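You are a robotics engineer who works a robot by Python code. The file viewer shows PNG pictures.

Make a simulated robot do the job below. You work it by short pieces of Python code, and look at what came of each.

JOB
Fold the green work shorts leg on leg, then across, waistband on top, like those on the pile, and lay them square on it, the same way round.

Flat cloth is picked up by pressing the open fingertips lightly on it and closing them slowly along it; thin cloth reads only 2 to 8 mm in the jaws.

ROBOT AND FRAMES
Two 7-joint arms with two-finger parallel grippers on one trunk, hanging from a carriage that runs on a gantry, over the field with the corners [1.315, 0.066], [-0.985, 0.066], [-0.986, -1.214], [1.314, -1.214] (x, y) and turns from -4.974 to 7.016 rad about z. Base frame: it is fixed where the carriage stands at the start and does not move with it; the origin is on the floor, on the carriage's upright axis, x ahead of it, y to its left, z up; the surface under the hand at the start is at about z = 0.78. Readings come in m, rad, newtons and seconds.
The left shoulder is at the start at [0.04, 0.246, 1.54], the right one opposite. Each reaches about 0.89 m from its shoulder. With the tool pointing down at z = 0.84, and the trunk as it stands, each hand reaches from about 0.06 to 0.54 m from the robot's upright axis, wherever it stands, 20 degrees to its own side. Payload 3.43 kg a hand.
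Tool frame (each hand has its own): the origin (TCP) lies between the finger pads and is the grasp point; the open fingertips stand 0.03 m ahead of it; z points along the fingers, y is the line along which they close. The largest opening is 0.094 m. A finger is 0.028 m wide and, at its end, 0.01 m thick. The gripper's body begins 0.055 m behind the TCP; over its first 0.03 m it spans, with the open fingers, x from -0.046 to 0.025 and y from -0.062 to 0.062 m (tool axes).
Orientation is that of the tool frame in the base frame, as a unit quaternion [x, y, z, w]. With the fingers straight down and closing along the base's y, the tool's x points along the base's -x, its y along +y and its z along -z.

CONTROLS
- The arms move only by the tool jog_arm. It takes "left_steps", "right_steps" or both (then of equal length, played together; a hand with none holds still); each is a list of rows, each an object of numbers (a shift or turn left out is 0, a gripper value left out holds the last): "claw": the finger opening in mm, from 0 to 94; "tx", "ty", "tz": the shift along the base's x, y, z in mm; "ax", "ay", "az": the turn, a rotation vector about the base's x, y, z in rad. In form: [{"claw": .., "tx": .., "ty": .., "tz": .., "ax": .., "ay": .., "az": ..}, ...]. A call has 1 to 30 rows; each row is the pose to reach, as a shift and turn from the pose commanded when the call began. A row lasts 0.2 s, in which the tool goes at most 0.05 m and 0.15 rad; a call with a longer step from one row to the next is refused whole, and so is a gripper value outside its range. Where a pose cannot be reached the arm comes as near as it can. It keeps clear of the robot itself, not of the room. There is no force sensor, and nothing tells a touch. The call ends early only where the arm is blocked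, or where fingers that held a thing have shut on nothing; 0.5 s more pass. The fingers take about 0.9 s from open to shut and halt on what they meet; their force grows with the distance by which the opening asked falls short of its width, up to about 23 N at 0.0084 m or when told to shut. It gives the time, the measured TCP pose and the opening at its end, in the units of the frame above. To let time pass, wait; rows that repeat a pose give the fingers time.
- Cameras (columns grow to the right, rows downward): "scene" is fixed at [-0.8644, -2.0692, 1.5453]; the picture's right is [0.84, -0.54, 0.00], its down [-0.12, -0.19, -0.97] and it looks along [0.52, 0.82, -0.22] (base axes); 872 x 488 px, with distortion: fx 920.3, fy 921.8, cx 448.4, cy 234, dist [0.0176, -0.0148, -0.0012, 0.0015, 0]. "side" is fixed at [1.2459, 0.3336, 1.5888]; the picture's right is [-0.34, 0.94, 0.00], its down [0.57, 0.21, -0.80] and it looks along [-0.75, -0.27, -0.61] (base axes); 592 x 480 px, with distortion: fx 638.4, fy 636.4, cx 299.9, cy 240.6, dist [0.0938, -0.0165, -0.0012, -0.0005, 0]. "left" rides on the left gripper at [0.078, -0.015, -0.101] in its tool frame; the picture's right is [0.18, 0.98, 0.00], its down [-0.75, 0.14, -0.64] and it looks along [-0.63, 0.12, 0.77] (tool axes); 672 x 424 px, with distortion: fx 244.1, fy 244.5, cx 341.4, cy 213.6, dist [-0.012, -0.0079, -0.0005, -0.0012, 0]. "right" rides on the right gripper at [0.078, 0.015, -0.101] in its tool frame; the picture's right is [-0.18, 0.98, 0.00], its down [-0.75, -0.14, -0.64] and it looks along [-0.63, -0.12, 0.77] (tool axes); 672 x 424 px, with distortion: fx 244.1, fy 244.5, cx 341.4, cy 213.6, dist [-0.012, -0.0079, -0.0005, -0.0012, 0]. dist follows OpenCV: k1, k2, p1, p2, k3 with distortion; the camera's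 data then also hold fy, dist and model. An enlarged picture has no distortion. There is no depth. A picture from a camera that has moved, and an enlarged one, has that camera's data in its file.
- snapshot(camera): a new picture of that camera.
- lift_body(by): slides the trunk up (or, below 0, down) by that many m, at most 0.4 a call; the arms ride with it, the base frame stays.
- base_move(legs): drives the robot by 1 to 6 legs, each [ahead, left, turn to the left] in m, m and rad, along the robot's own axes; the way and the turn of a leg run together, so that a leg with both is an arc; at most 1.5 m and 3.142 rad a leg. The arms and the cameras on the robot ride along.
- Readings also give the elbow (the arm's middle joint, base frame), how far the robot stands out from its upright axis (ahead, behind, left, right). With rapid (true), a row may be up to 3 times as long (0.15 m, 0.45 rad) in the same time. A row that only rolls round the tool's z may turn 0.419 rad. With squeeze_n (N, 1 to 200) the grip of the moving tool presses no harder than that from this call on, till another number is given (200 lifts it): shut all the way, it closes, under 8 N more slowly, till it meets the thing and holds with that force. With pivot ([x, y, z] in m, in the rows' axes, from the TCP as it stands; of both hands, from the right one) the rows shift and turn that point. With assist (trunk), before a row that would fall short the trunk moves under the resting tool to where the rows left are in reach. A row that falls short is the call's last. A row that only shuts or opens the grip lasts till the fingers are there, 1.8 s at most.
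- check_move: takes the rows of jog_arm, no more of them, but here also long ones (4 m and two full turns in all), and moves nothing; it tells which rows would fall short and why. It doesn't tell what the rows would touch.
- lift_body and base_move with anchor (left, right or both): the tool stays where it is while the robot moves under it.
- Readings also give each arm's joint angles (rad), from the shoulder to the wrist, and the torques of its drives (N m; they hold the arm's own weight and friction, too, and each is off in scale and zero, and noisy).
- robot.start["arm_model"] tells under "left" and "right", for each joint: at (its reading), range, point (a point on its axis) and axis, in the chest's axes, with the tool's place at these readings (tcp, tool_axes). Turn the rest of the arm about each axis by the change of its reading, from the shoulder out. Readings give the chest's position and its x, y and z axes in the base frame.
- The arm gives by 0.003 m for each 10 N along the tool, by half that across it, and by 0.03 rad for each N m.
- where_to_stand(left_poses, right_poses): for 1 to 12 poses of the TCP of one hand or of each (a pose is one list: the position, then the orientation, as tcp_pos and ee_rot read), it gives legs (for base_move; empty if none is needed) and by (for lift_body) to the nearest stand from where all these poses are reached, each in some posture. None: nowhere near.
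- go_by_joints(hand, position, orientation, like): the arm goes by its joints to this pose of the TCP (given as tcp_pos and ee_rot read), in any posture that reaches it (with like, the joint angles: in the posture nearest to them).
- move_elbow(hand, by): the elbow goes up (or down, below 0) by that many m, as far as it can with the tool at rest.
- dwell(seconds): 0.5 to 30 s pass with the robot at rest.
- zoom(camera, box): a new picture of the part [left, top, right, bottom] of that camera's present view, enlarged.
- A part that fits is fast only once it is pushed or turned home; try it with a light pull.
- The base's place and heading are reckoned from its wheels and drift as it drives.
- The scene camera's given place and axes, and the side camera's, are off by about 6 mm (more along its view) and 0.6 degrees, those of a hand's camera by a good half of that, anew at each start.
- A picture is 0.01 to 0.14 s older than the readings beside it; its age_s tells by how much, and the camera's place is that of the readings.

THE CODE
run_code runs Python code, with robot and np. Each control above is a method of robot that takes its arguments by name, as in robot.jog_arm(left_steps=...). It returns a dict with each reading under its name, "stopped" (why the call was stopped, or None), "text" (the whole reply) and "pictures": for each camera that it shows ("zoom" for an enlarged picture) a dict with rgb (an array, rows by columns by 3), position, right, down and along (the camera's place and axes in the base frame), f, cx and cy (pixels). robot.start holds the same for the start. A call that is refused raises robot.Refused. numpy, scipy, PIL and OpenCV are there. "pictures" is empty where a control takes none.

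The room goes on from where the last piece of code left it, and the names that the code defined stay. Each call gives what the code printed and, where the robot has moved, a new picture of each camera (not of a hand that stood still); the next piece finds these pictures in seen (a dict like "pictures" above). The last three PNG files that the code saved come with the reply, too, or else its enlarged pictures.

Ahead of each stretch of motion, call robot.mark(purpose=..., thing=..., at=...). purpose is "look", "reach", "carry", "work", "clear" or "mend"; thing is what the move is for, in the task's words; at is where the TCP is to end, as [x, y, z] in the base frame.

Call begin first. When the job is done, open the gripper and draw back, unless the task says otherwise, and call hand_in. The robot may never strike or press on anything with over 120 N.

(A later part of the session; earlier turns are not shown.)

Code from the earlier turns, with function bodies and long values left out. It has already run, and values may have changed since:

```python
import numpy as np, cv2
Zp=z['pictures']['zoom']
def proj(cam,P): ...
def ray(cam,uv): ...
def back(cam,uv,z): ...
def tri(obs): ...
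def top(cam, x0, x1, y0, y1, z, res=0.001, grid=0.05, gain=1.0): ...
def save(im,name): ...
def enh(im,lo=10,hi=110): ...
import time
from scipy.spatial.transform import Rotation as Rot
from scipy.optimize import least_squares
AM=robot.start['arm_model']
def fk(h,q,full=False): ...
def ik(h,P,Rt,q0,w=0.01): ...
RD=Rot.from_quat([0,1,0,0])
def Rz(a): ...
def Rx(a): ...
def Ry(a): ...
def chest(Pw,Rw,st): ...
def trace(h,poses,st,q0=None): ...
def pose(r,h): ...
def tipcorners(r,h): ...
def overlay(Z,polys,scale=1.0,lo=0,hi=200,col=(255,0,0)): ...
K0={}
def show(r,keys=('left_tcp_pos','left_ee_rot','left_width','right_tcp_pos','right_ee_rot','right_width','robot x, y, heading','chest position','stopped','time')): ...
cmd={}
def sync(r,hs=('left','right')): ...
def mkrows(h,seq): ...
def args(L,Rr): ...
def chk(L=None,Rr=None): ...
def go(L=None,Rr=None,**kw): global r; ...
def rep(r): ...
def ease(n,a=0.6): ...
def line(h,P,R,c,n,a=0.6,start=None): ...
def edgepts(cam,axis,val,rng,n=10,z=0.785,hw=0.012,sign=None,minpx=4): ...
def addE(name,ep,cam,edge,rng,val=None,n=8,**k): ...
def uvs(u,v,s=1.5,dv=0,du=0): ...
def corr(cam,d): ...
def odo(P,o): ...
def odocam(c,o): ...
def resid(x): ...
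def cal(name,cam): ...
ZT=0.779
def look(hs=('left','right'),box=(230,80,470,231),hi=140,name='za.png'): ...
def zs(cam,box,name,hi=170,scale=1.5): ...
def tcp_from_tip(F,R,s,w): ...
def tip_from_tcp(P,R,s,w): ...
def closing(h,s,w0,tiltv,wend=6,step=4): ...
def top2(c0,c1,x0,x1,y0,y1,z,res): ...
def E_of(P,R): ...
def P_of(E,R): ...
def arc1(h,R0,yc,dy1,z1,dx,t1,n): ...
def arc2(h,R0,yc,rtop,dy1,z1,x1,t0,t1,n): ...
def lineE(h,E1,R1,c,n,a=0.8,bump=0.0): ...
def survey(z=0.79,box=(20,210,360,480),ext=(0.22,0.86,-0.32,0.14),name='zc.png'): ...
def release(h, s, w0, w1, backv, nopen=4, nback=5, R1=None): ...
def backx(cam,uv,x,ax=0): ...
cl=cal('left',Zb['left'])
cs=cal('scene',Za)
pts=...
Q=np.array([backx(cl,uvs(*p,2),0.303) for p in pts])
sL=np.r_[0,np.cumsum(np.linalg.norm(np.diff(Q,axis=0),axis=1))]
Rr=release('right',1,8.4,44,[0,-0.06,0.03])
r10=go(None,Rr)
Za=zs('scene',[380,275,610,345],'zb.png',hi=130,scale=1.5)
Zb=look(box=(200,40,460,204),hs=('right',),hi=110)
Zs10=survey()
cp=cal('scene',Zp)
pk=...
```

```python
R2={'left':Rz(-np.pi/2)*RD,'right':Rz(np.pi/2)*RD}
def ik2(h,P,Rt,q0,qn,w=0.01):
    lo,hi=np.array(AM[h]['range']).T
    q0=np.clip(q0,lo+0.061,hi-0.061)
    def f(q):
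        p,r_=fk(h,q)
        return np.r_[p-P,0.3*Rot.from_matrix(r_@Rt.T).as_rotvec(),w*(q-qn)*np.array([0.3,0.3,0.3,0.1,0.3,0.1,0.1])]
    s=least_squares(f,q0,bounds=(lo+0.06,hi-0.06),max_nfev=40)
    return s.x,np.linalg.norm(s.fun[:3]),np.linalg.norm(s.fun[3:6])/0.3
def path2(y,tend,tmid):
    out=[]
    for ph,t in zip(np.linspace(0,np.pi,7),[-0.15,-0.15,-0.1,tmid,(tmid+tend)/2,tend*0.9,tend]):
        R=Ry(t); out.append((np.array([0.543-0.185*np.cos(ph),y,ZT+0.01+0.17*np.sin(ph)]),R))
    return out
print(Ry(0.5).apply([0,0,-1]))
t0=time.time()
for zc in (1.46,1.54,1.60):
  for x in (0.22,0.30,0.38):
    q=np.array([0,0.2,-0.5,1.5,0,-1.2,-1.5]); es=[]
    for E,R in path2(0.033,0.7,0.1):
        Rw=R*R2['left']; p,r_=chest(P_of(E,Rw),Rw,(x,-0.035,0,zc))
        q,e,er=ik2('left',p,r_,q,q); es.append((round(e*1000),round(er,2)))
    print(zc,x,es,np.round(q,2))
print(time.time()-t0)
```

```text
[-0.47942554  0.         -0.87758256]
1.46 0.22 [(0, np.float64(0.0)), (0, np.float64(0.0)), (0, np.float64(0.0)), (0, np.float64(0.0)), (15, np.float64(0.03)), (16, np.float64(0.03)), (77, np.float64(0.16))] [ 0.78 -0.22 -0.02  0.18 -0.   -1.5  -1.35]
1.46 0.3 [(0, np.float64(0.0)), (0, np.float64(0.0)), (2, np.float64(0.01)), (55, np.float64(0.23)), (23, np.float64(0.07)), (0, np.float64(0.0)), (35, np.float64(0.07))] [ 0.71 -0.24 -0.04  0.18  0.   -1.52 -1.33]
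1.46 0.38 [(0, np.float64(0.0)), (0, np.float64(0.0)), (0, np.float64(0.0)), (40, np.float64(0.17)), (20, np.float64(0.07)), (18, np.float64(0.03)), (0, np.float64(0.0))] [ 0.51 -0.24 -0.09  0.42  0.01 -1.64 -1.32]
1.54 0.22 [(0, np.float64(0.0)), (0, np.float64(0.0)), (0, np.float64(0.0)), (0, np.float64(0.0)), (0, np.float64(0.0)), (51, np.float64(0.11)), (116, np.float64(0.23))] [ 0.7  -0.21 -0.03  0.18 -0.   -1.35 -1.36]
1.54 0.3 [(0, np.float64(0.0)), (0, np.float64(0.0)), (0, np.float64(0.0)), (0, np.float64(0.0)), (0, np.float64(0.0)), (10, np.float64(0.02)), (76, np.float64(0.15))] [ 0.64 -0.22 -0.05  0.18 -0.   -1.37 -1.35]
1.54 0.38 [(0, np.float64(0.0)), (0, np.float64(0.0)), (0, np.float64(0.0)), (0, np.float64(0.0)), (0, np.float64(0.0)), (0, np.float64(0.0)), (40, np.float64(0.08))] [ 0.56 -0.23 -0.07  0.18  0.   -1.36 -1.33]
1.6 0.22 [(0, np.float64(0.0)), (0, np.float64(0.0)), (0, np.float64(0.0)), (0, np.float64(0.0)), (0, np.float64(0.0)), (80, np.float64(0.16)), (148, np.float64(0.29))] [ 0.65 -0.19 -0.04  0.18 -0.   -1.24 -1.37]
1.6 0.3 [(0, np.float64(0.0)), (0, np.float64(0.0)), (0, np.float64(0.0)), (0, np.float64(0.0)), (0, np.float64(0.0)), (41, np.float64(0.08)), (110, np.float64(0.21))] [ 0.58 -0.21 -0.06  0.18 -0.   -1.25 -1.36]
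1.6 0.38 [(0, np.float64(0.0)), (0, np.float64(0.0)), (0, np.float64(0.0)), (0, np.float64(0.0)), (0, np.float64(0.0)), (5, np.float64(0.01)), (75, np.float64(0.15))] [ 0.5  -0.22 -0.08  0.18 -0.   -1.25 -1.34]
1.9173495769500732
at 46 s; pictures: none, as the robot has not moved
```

```python
for zc in (1.50,1.54,1.57):
  for x in (0.42,0.46,0.50):
    q=np.array([0,0.2,-0.5,1.5,0,-1.2,-1.5]); es=[]; qs=[]
    for E,R in path2(0.033,0.75,0.1):
        Rw=R*R2['left']; p,r_=chest(P_of(E,Rw),Rw,(x,-0.035,0,zc))
        q,e,er=ik2('left',p,r_,q,q); es.append((round(e*1000),float(round(er,2)))); qs.append(q)
    print(zc,x,es)
    if zc==1.54 and x==0.46:
        for q in qs: print('    ',np.round(q,2),np.round(fk('left',q,True)[2][3]+[x,-0.035,zc],2))
```

```text
1.5 0.42 [(0, 0.0), (0, 0.0), (0, 0.0), (0, 0.0), (2, 0.01), (0, 0.0), (8, 0.02)]
1.5 0.46 [(0, 0.0), (0, 0.0), (0, 0.0), (0, 0.0), (0, 0.0), (3, 0.01), (0, 0.0)]
1.5 0.5 [(0, 0.0), (0, 0.0), (0, 0.0), (0, 0.0), (62, 0.23), (2, 0.01), (0, 0.0)]
1.54 0.42 [(0, 0.0), (0, 0.0), (0, 0.0), (0, 0.0), (0, 0.0), (0, 0.0), (30, 0.06)]
1.54 0.46 [(0, 0.0), (0, 0.0), (0, 0.0), (0, 0.0), (0, 0.0), (0, 0.0), (15, 0.03)]
     [-0.72  0.19 -1.04  1.26  0.73 -0.47 -1.05] [0.29 0.25 1.28]
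     [-0.85  0.27 -1.03  1.65  0.9  -0.59 -1.32] [0.26 0.28 1.31]
     [-0.87  0.24 -0.97  1.94  1.07 -0.8  -1.67] [0.25 0.27 1.31]
     [-0.26  0.47 -1.28  2.04  0.91 -1.53 -1.17] [0.43 0.34 1.23]
     [-0.14  0.14 -0.87  1.67  1.05 -1.92 -1.76] [0.47 0.23 1.2 ]
     [ 0.13 -0.19 -0.49  0.94  0.97 -1.85 -2.04] [0.57 0.13 1.22]
     [ 0.47 -0.24 -0.09  0.18  0.01 -1.38 -1.32] [0.68 0.13 1.26]
1.54 0.5 [(0, 0.0), (0, 0.0), (0, 0.0), (0, 0.0), (0, 0.0), (0, 0.0), (1, 0.0)]
1.57 0.42 [(0, 0.0), (0, 0.0), (0, 0.0), (0, 0.0), (0, 0.0), (0, 0.0), (48, 0.1)]
1.57 0.46 [(0, 0.0), (0, 0.0), (0, 0.0), (0, 0.0), (0, 0.0), (0, 0.0), (33, 0.07)]
1.57 0.5 [(0, 0.0), (0, 0.0), (0, 0.0), (0, 0.0), (0, 0.0), (0, 0.0), (19, 0.04)]
at 46 s; pictures: none, as the robot has not moved
```

```python
def leg_to(r,x,y,hd):
    x0,y0,h0=r['robot x, y, heading']; th=hd-h0
    d=Rz(-h0).apply([x-x0,y-y0,0])[:2]
    if abs(th)<1e-4: return [float(d[0]),float(d[1]),0.0]
    M=np.array([[np.sin(th),-(1-np.cos(th))],[1-np.cos(th),np.sin(th)]])/th
    a=np.linalg.solve(M,d); return [float(a[0]),float(a[1]),float(th)]
print(r10['stands out'],r10['left_elbow'],r10['right_elbow'],r10['robot x, y, heading'])
lg=leg_to(r10,0.19,-0.07,0.0); print(lg)
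if r10['stands out'][2]-0.07<0.44:
    robot.mark(purpose='reach',thing='waistband of the green work shorts',at=[0.33,0.032,0.815])
    r=robot.lift_body(by=0.05)
    r11=r=robot.base_move(legs=[lg]); sync(r); rep(r); print(r['robot x, y, heading'],r['stands out'])
```

```text
[0.27, 0.21, 0.5, 0.49] [0.129, -0.4931, 1.205] [0.954, -0.522, 1.213] [0.5462, -0.3928, 1.555]
[-0.030378141383519554, 0.5319186601308257, -1.555]
t 51.6 stopped None chest [ 0.1994 -0.0843  1.5103]
left [0.3959 0.1406 0.9196] err mm [0. 0. 0.] rot err [0. 0. 0.] w 39.5
   q [-0.59  0.59 -0.91  1.72  0.93 -0.08 -1.09] tau [-4.85  4.51 -1.98  3.52  0.73  0.93  0.01]
right [ 0.2789 -0.2943  0.9131] err mm [0. 0. 0.] rot err [0. 0. 0.] w 44.2
   q [-0.63  0.59 -1.2   1.56  1.23  0.06 -0.98] tau [-5.23  3.6  -2.88  4.3   1.02  0.54  0.08]
['cut short: leg 1']
[0.2043, -0.0847, 0.013] [0.27, 0.21, 0.5, 0.49]
at 52 s; pictures: scene, right, left, side
```

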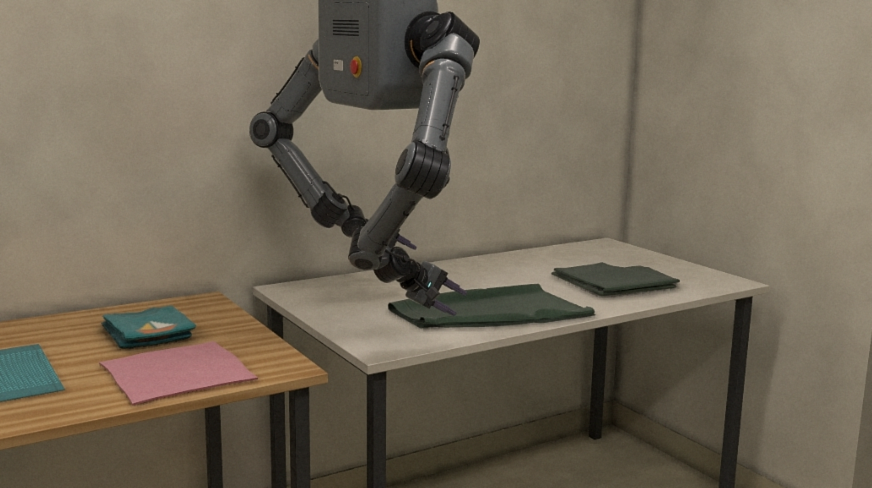

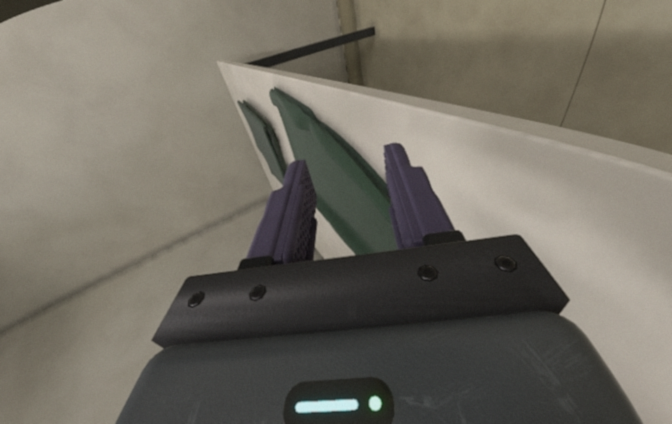

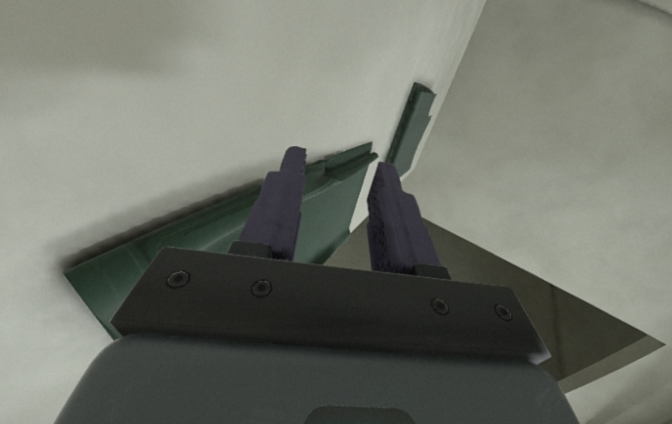

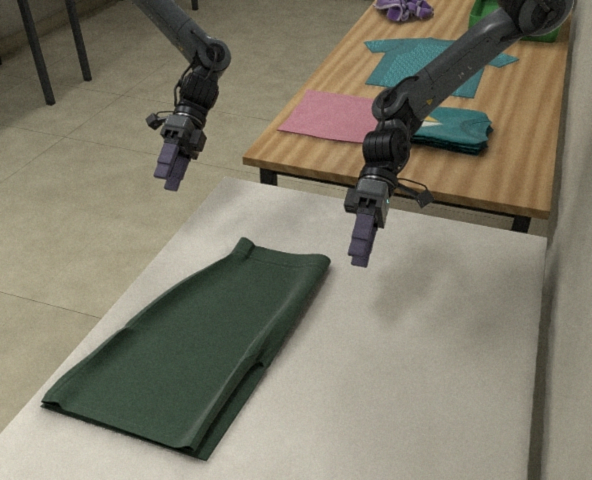

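```python
S11=dict(seen)
PL=robot.zoom(camera='left',box=[330,70,500,177])['pictures']['zoom']
PR=robot.zoom(camera='right',box=[190,80,360,187])['pictures']['zoom']
save(cv2.resize(enh(PL['rgb'],0,130),None,fx=2,fy=2,interpolation=cv2.INTER_CUBIC),'za.png')
save(cv2.resize(enh(PR['rgb'],0,130),None,fx=2,fy=2,interpolation=cv2.INTER_CUBIC),'zb.png')
C11=robot.zoom(camera='side',box=[320,200,420,280])['pictures']['zoom']
C11r=robot.zoom(camera='side',box=[125,125,225,205])['pictures']['zoom']
polys=list(tipcorners(r11,'left'))+list(tipcorners(r11,'right'))
save(np.hstack([overlay(cal('side',C11r),polys,1.2),overlay(cal('side',C11),polys,1.2)]),'zc.png')
print(r11['left_elbow'],r11['right_elbow'])
```

```text
[0.086, 0.329, 1.255] [0.078, -0.496, 1.263]
at 52 s; pictures: za.png, zb.png, zc.png
```

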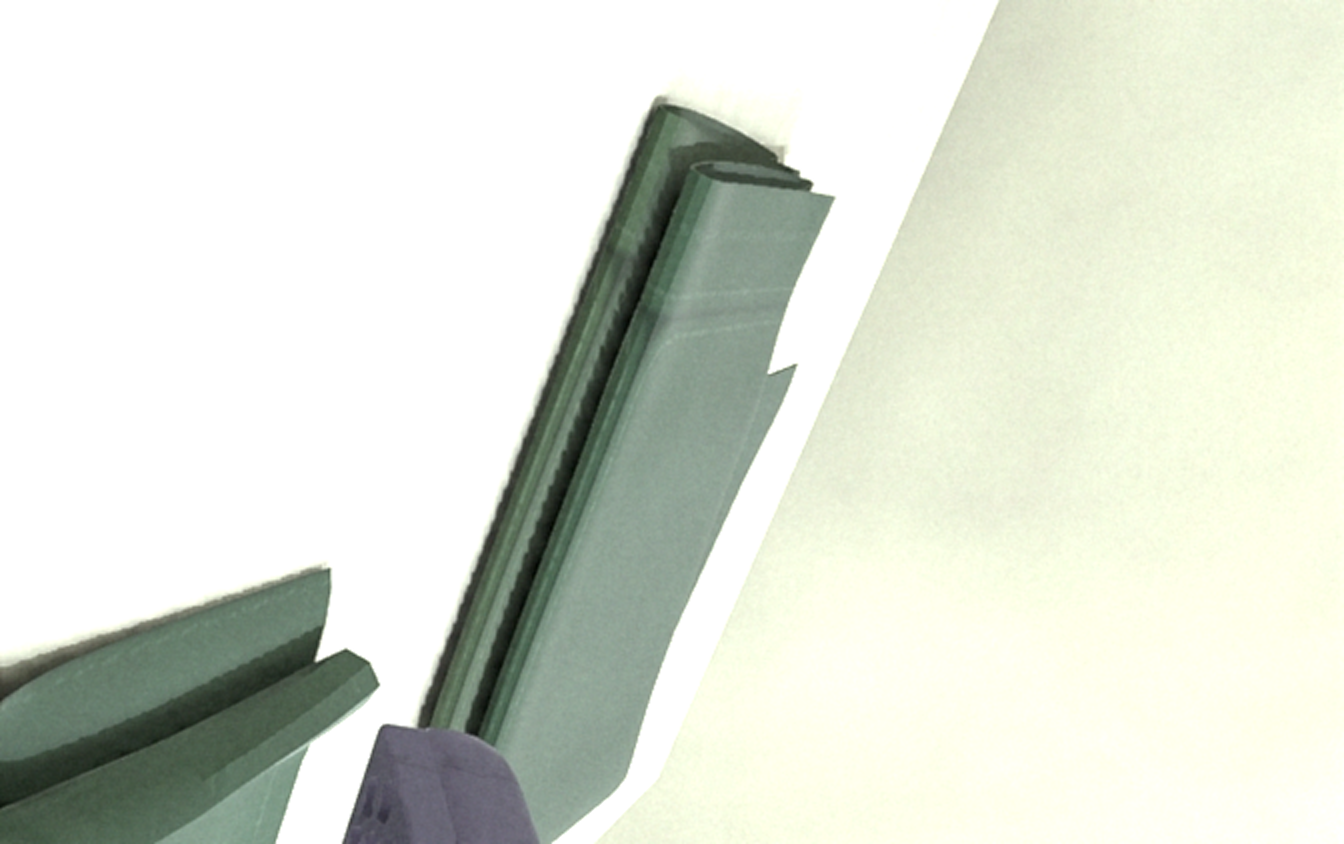

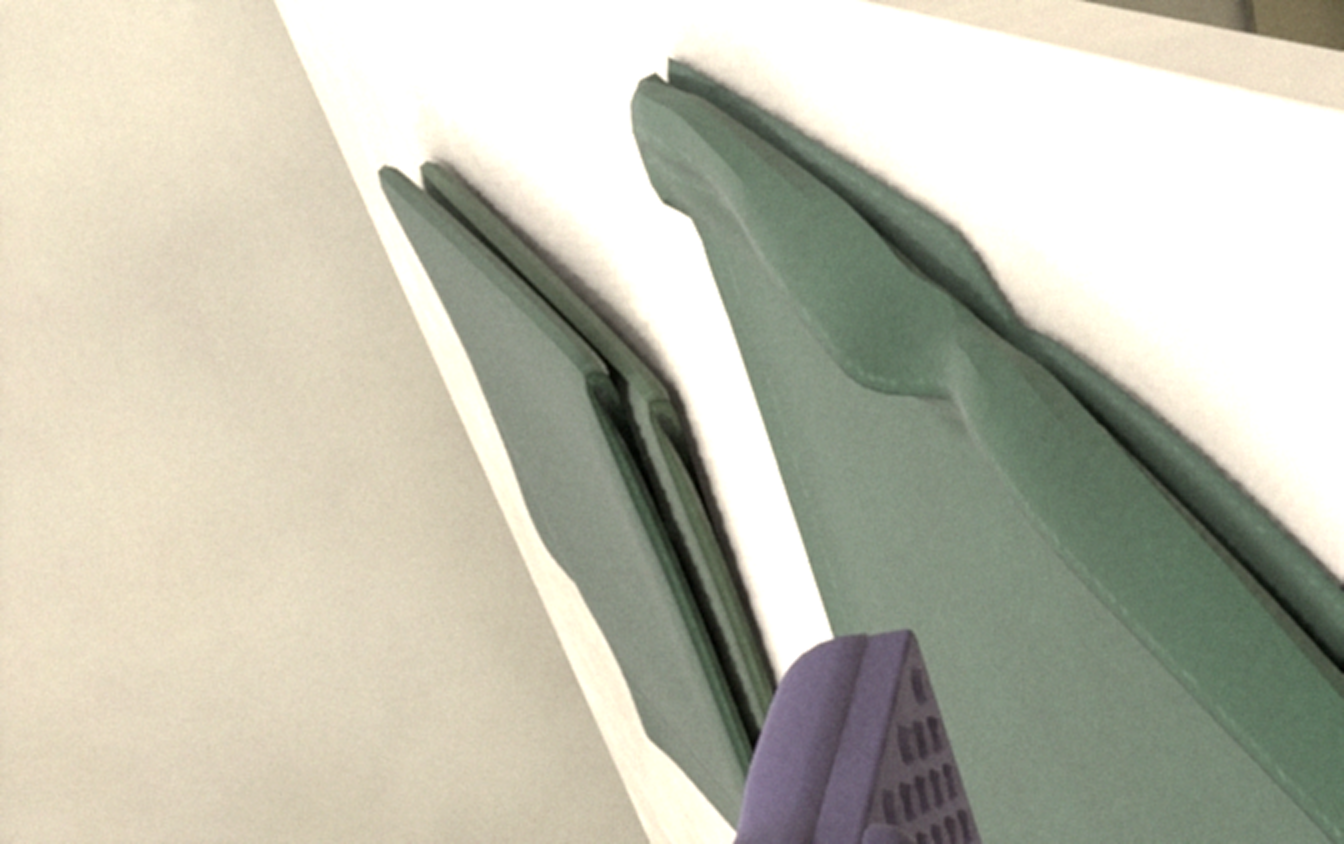

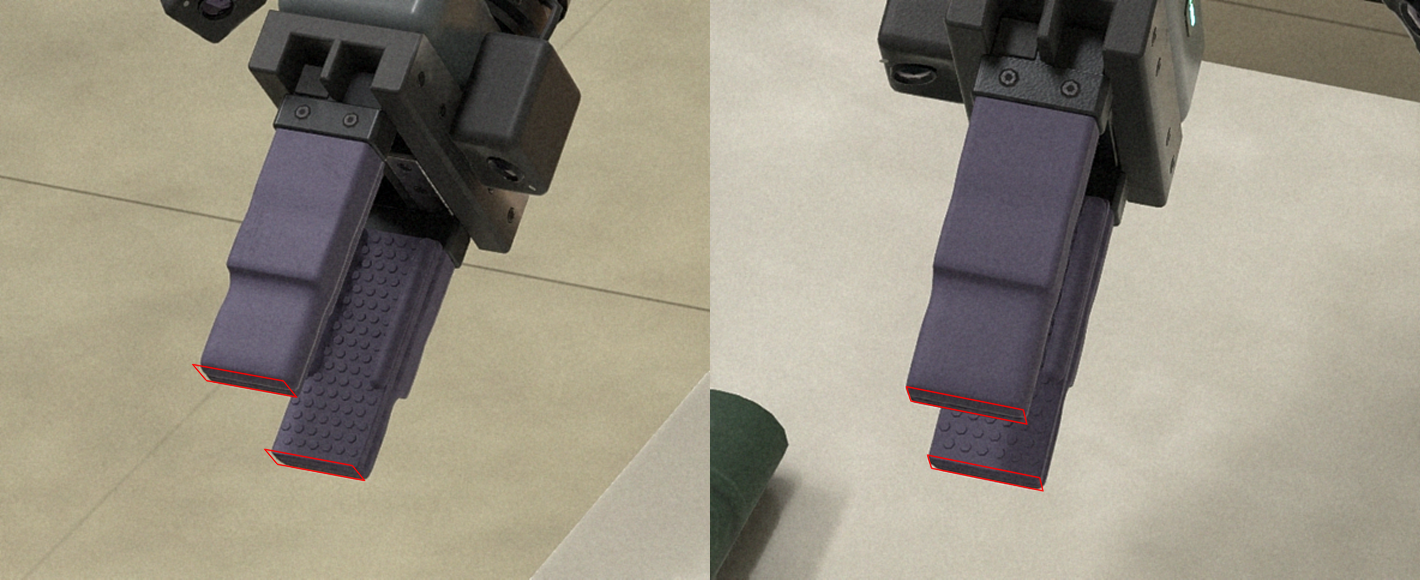

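```python
cL=cal('left',PL); cR=cal('right',PR)
obs={'top waist outer':[(cL,uvs(833,197,2)),(cp,(343,148)),(cR,uvs(648,738,2))],
'top waist mid':[(cL,uvs(693,168,2)),(cp,(75,186))],
'low waist mid':[(cL,uvs(660,103,2)),(cp,(62,207))],
'hem outer (top)':[(cL,uvs(797,365,2)),(cp,(549,166)),(cR,uvs(548,548,2))],
'hem outer (top) alt':[(cL,uvs(797,365,2)),(cp,(585,172))],
'top fold outer':[(cL,uvs(625,778,2)),(cp,(761,243)),(cR,uvs(382,170,2))],
'low fold outer':[(cp,(743,277)),(cR,uvs(427,165,2))],
'top fold mid':[(cp,(357,294)),(cR,uvs(597,378,2))],
'low fold mid':[(cp,(324,320)),(cR,uvs(658,404,2))],
'check: lower leg inner hem':[(cL,uvs(330,569,2)),(cal('side',Zs10),proj(cal('side',Zs10),[0.788,0.028,0.79])[0])]}
PILE={}
for k,o in obs.items():
    P,e=tri(o); PILE[k]=P; print(k,np.round(P,4),np.round(e,4))
```

```text
top waist outer [1.1198 0.1017 0.8059] [0.0013 0.003  0.0039]
top waist mid [0.9364 0.1219 0.7991] [0.0005 0.0005]
low waist mid [0.9381 0.135  0.7827] [0.0008 0.0008]
hem outer (top) [1.2124 0.0246 0.8009] [0.002  0.003  0.0042]
hem outer (top) alt [1.2385 0.017  0.7957] [0.0014 0.0014]
top fold outer [ 1.1879 -0.1707  0.8053] [0.0016 0.0011 0.0011]
low fold outer [ 1.1796 -0.1677  0.7856] [0.0007 0.0007]
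top fold mid [ 0.9208 -0.1368  0.8038] [0.0002 0.0002]
low fold mid [ 0.9105 -0.1235  0.7877] [0.0007 0.0007]
check: lower leg inner hem [0.7832 0.0253 0.781 ] [0.0007 0.0007]
at 52 s; pictures: none, as the robot has not moved
```

```python
def stance(r):
    c=r['chest position']; ax=np.array(r['chest axes'])[0]; return (c[0],c[1],np.arctan2(ax[1],ax[0]),c[2])
def simelbow(h,seq,r,q=None,every=3):
    st=stance(r); q=np.array(r[h+'_joint angles']) if q is None else q
    for i,(P,R,_) in enumerate(seq):
        p,r_=chest(P,R,st); q,e,er=ik(h,p,r_,q,0.01)
        if i%every==every-1 or i==len(seq)-1: print(h,i,np.round(q,2),'elbow',np.round(Rz(st[2]).apply(fk(h,q,True)[2][3])+[st[0],st[1],st[3]],3),round(e,4))
    return q
TW=Ry(-0.10)
L=line('left',P_of([0.327,0.032,0.835],TW*R2['left']),TW*R2['left'],68,12,0.7)
Rr=line('right',P_of([0.327,-0.104,0.835],TW*R2['right']),TW*R2['right'],68,12,0.7)
t=chk(L,Rr); simelbow('left',L,r11); simelbow('right',Rr,r11)
```

```text
every row is in reach
left 2 [-0.6   0.58 -0.92  1.78  0.87 -0.26 -1.14] elbow [0.084 0.326 1.254] 0.0
left 5 [-0.58  0.54 -0.91  1.84  0.77 -0.59 -1.19] elbow [0.086 0.313 1.245] 0.0
left 8 [-0.54  0.45 -0.87  1.84  0.62 -0.9  -1.19] elbow [0.09  0.286 1.229] 0.0
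left 11 [-0.53  0.37 -0.81  1.8   0.49 -1.06 -1.17] elbow [0.09  0.261 1.22 ] 0.0
right 2 [-0.6   0.57 -1.2   1.66  1.13 -0.15 -1.08] elbow [ 0.083 -0.49   1.255] 0.0
right 5 [-0.53  0.47 -1.17  1.75  1.01 -0.53 -1.22] elbow [ 0.093 -0.458  1.232] 0.0
right 8 [-0.45  0.29 -1.1   1.71  0.89 -0.9  -1.29] elbow [ 0.111 -0.403  1.205] 0.0
right 11 [-0.4   0.17 -1.03  1.63  0.81 -1.09 -1.3 ] elbow [ 0.125 -0.362  1.192] 0.0
at 52 s; pictures: scene, side
```

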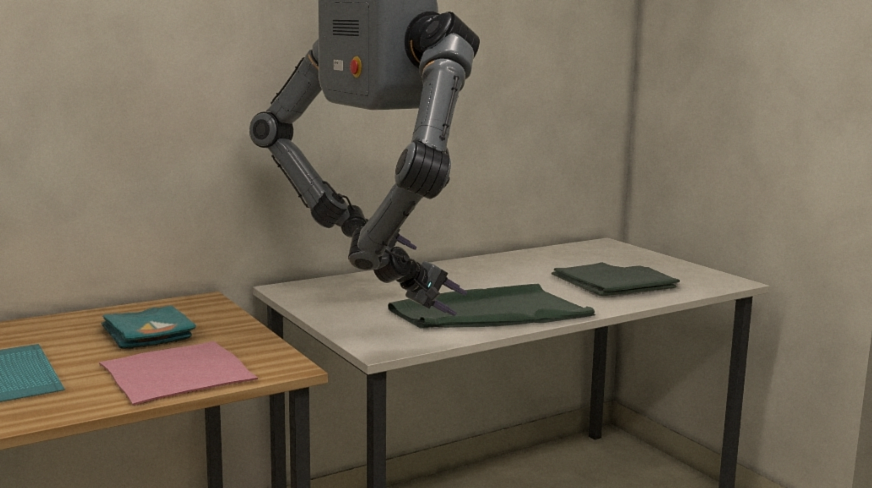

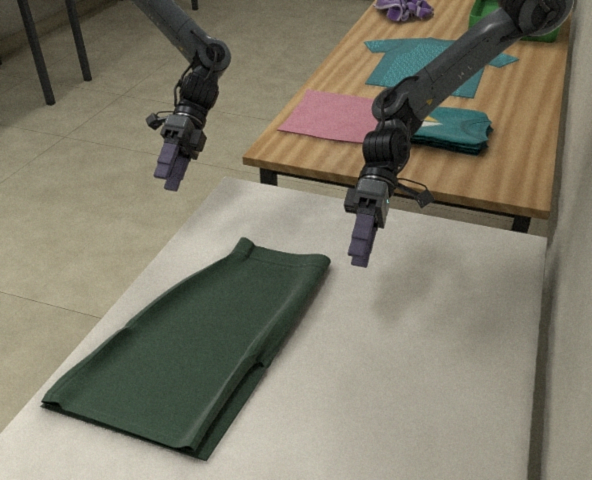

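```python
r12=go(L,Rr); print(r['left_elbow'],r['stands out'])
K12=look(box=(200,60,480,237),hi=130)
Z12=zs('scene',[370,220,520,340],'zb.png')
```

```text
t 54.7 stopped None chest [ 0.1995 -0.0842  1.5103]
left [0.3239 0.0325 0.8655] err mm [-0.1  0.5  0.6] rot err [-0.    -0.002 -0.   ] w 68.6
   q [-0.53  0.38 -0.82  1.8   0.49 -1.07 -1.16] tau [-3.66  0.22 -2.52  4.57 -0.34  0.07 -0.06]
right [ 0.3238 -0.1037  0.8652] err mm [-0.2  0.3  0.3] rot err [-0.006 -0.002  0.004] w 68.0
   q [-0.4   0.16 -1.03  1.62  0.82 -1.08 -1.32] tau [-0.19 -5.22 -2.93  6.48  0.13  0.08  0.16]
["left joints allow a turn about the tool's z of: [4.538, -1.396]", "right joints allow a turn about the tool's z of: [1.047, -4.887]"]
[0.092, 0.264, 1.22] [0.27, 0.18, 0.43, 0.35]
at 55 s; pictures: scene, right, left, side, za.png, zb.png
```

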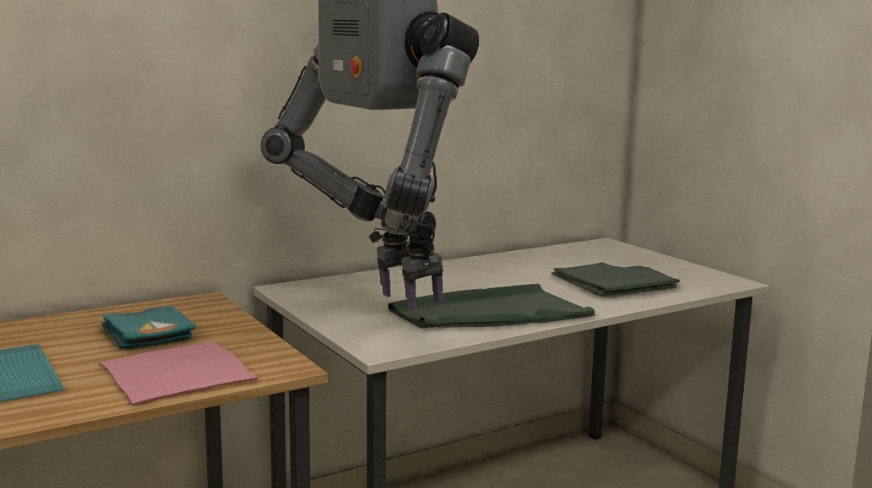

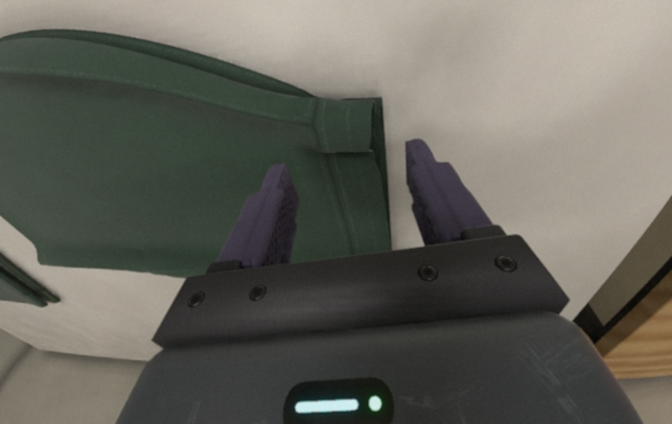

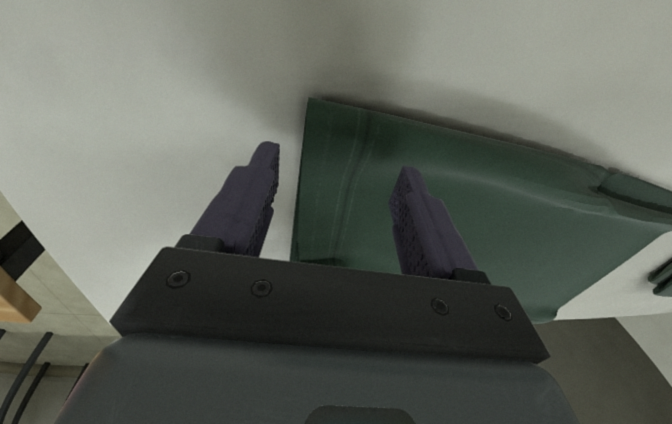

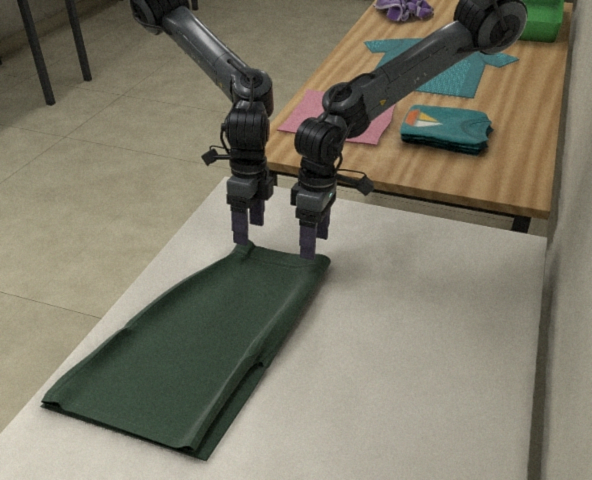

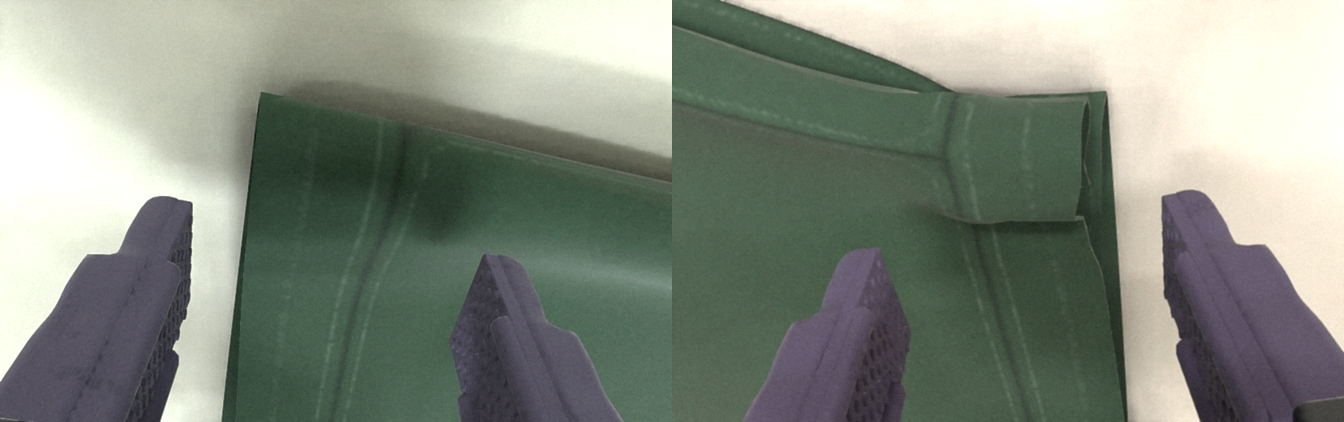

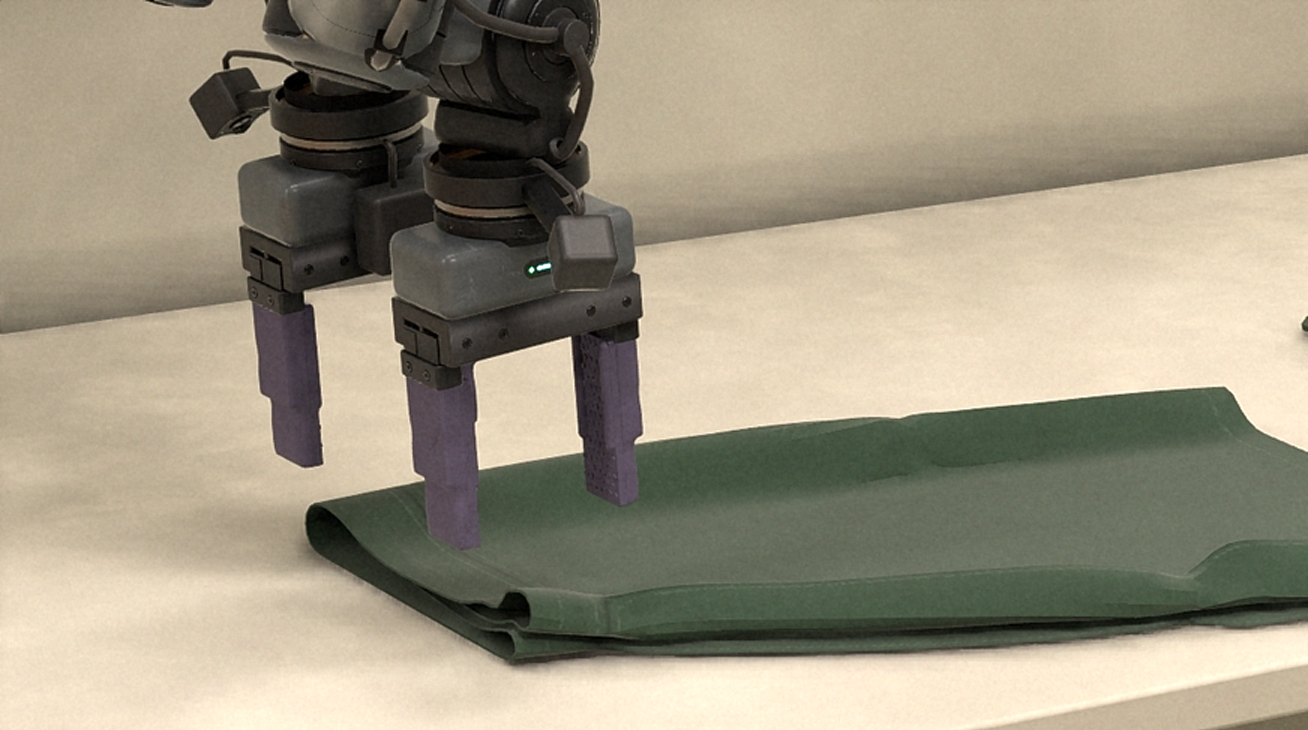

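```python
a=top(cal('left',K12['left']),0.26,0.42,-0.04,0.10,0.781,0.00025,grid=0.01,gain=1.8)
b=top(cal('right',K12['right']),0.26,0.42,-0.17,-0.03,0.781,0.00025,grid=0.01,gain=1.8)
save(np.hstack([a,b]),'za.png')
```

```text
at 55 s; pictures: za.png
```

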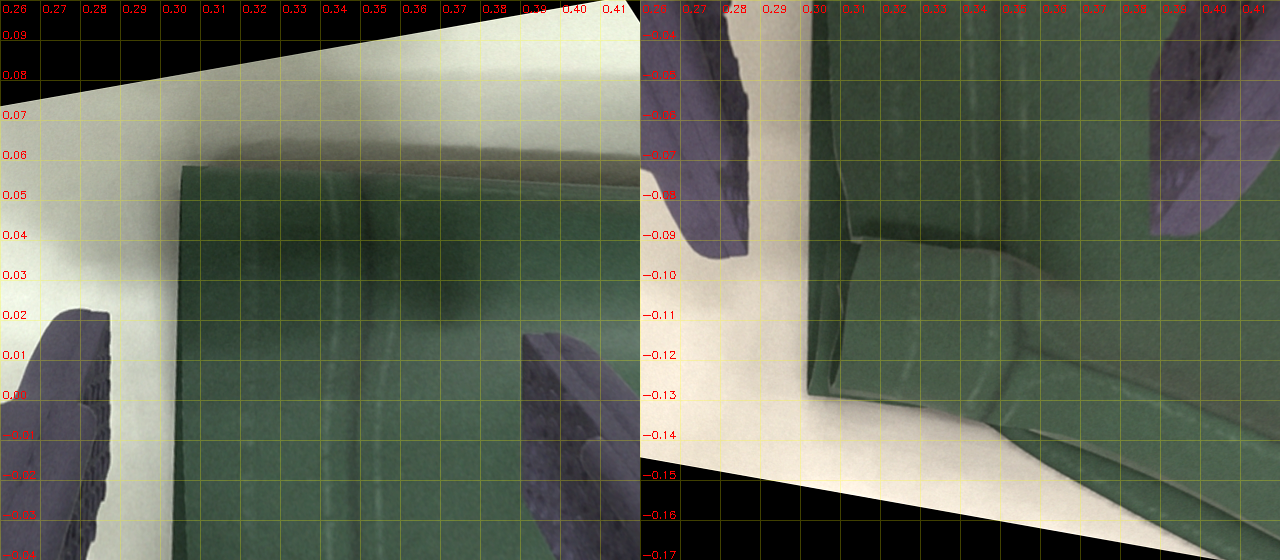

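```python
L=line('left',P_of([0.3285,0.032,0.7815],TW*R2['left']),TW*R2['left'],None,7,1.0)
Rr=line('right',P_of([0.328,-0.103,0.7815],TW*R2['right']),TW*R2['right'],None,7,1.0)
r13=go(L,Rr)
K13=look(box=(220,80,470,238),hi=130)
Z13=zs('scene',[375,280,465,340],'zb.png')
```

```text
t 56.4 stopped None chest [ 0.1994 -0.0843  1.5109]
left [0.326  0.0317 0.8141] err mm [ 0.5 -0.3  2.7] rot err [-0.     0.004  0.001] w 68.3
   q [-0.49  0.3  -0.76  1.6   0.36 -0.95 -1.09] tau [-3.37 -1.55 -2.63  2.09 -0.65  0.24  0.02]
right [ 0.3248 -0.1034  0.8139] err mm [-0.2 -0.4  2.5] rot err [-0.006  0.004  0.005] w 68.3
   q [-0.4   0.09 -0.92  1.43  0.62 -0.96 -1.21] tau [ 0.55 -5.83 -2.2   5.16 -0.26  0.59  0.23]
["left joints allow a turn about the tool's z of: [4.363, -1.222]", "right joints allow a turn about the tool's z of: [0.873, -4.538]"]
at 56 s; pictures: scene, right, left, side, za.png, zb.png
```

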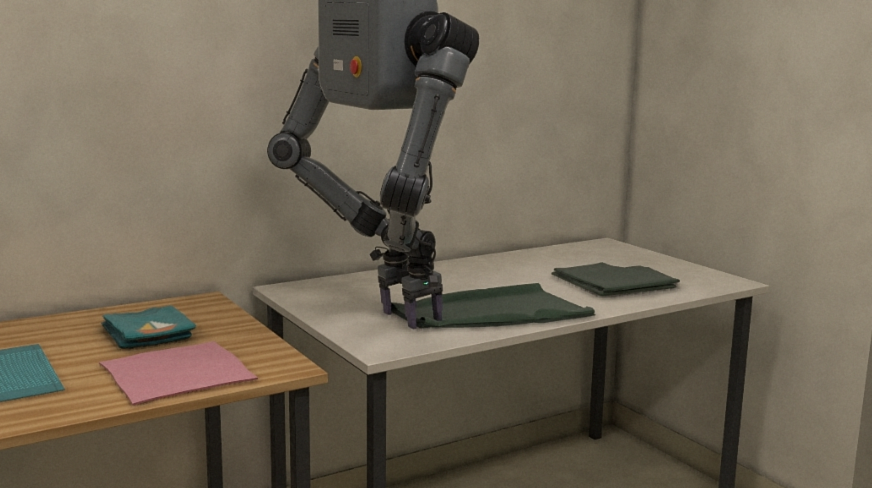

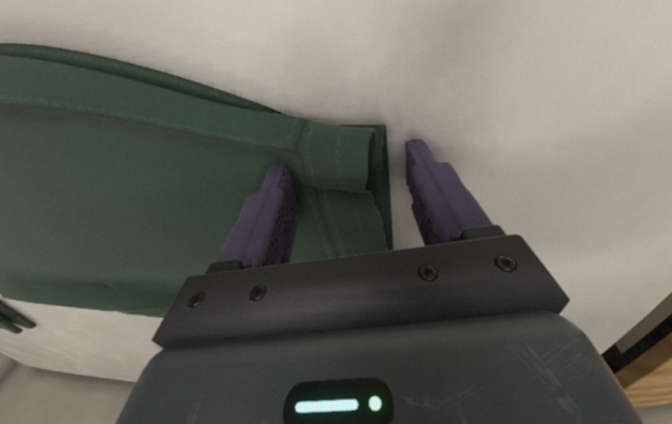

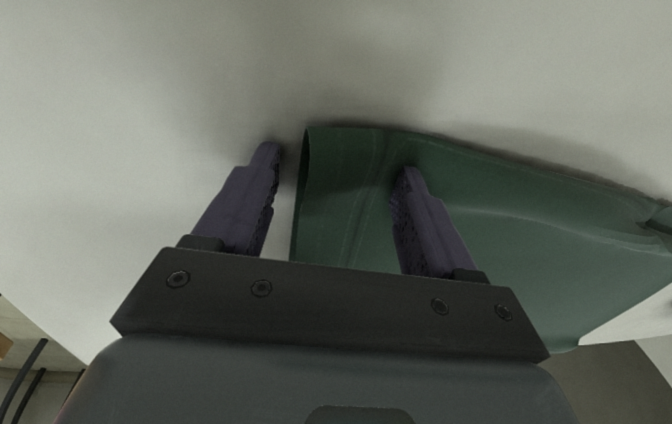

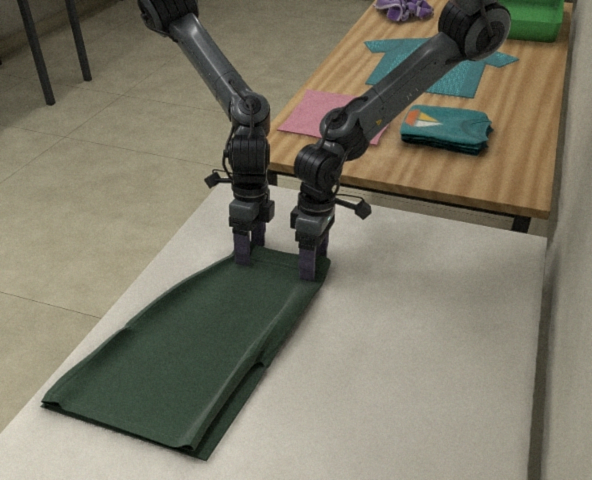

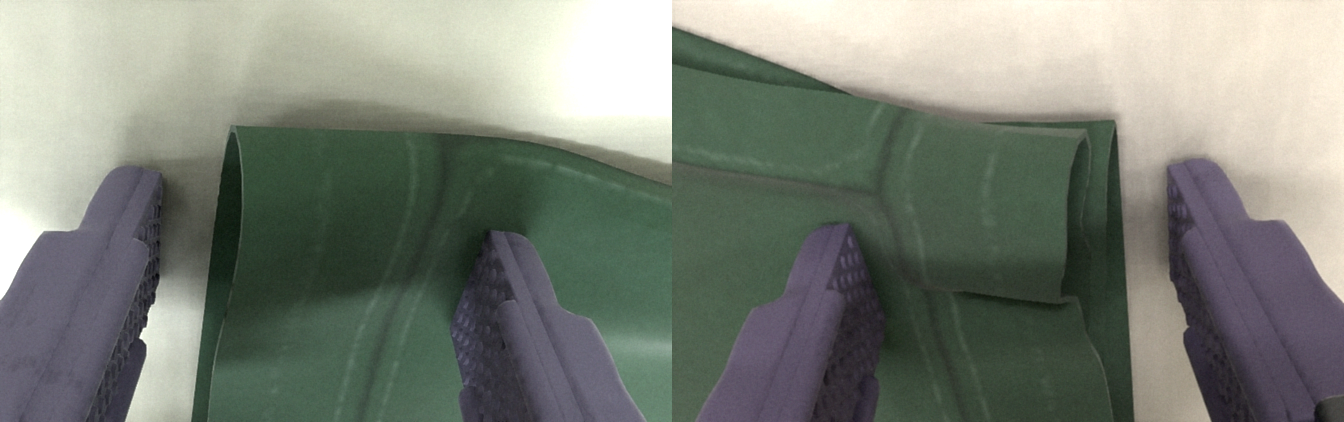

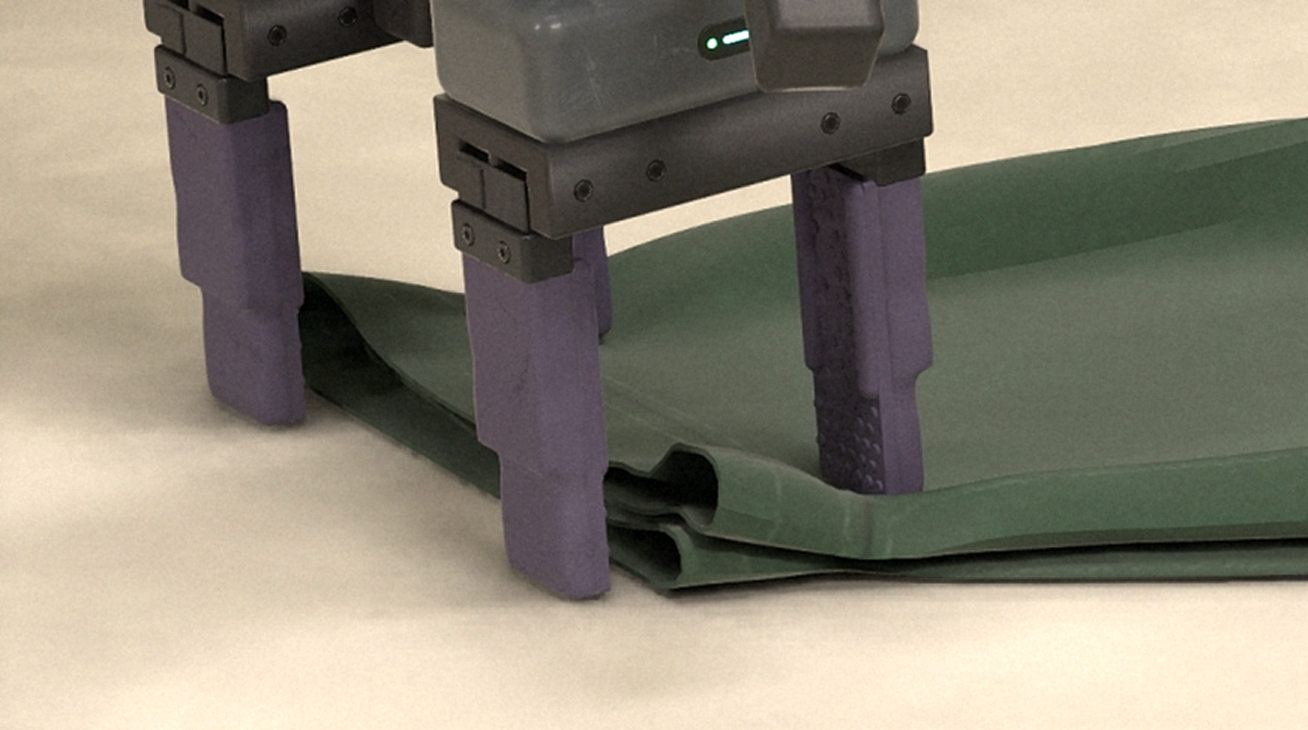

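```python
def closing2(h,s,w0,R0,zin,dh,thmax,wend,step=4,lag=0.5,axis=(0,-1,0)):
    P,R,_=cmd[h]; F=tip_from_tcp(P,R,s,w0); F[2]=zin; seq=[]
    th0=np.arcsin(dh/(w0+8)); Rr_=Rot.from_rotvec(np.array(axis)*th0)*R0
    seq.append((tcp_from_tip(F,Rr_,s,w0),Rr_,w0))
    ws=list(np.arange(w0-step,11.9,-step))+[0,0]; prev=w0
    for w in ws:
        wm=max(lag*prev+(1-lag)*w,wend); th=min(thmax,np.arcsin(min(1,dh/(wm+8))))
        Rr_=Rot.from_rotvec(np.array(axis)*th)*R0
        seq.append((tcp_from_tip(F,Rr_,s,wm),Rr_,w)); prev=w
    return seq
L=closing2('left',1,68,R2['left'],0.7828,5.2,0.15,15); Rr=closing2('right',-1,68,R2['right'],0.7828,5.2,0.15,15)
robot.mark(purpose='reach',thing='pinch all layers of the waistband',at=[float(v) for v in L[-1][0]])
r14=go(L,Rr)
K14=look(box=(260,95,440,208),hi=120)
Z14=zs('scene',[375,280,465,340],'zb.png',hi=140)
Zs14=zs('side',[190,220,360,330],'zc.png',hi=120,scale=2)
```

```text
t 60.5 stopped None chest [ 0.1994 -0.0842  1.5104]
left [0.3507 0.0308 0.8142] err mm [ 0.3 -1.2  2.9] rot err [-0.006  0.    -0.002] w 8.7
   q [-0.46  0.3  -0.76  1.59  0.36 -0.92 -1.09] tau [-1.54  0.83 -1.6   2.1   0.07  0.01  0.01]
right [ 0.3505 -0.1014  0.8137] err mm [0.6 1.6 2.4] rot err [-0.    -0.003  0.   ] w 10.6
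   q [-0.37  0.09 -0.92  1.42  0.62 -0.92 -1.2 ] tau [-0.27 -3.46 -1.85  3.7   0.09 -0.22  0.12]
["left joints allow a turn about the tool's z of: [4.363, -1.396]", "right joints allow a turn about the tool's z of: [0.873, -4.538]"]
at 61 s; pictures: scene, right, left, side, za.png, zb.png, zc.png
```

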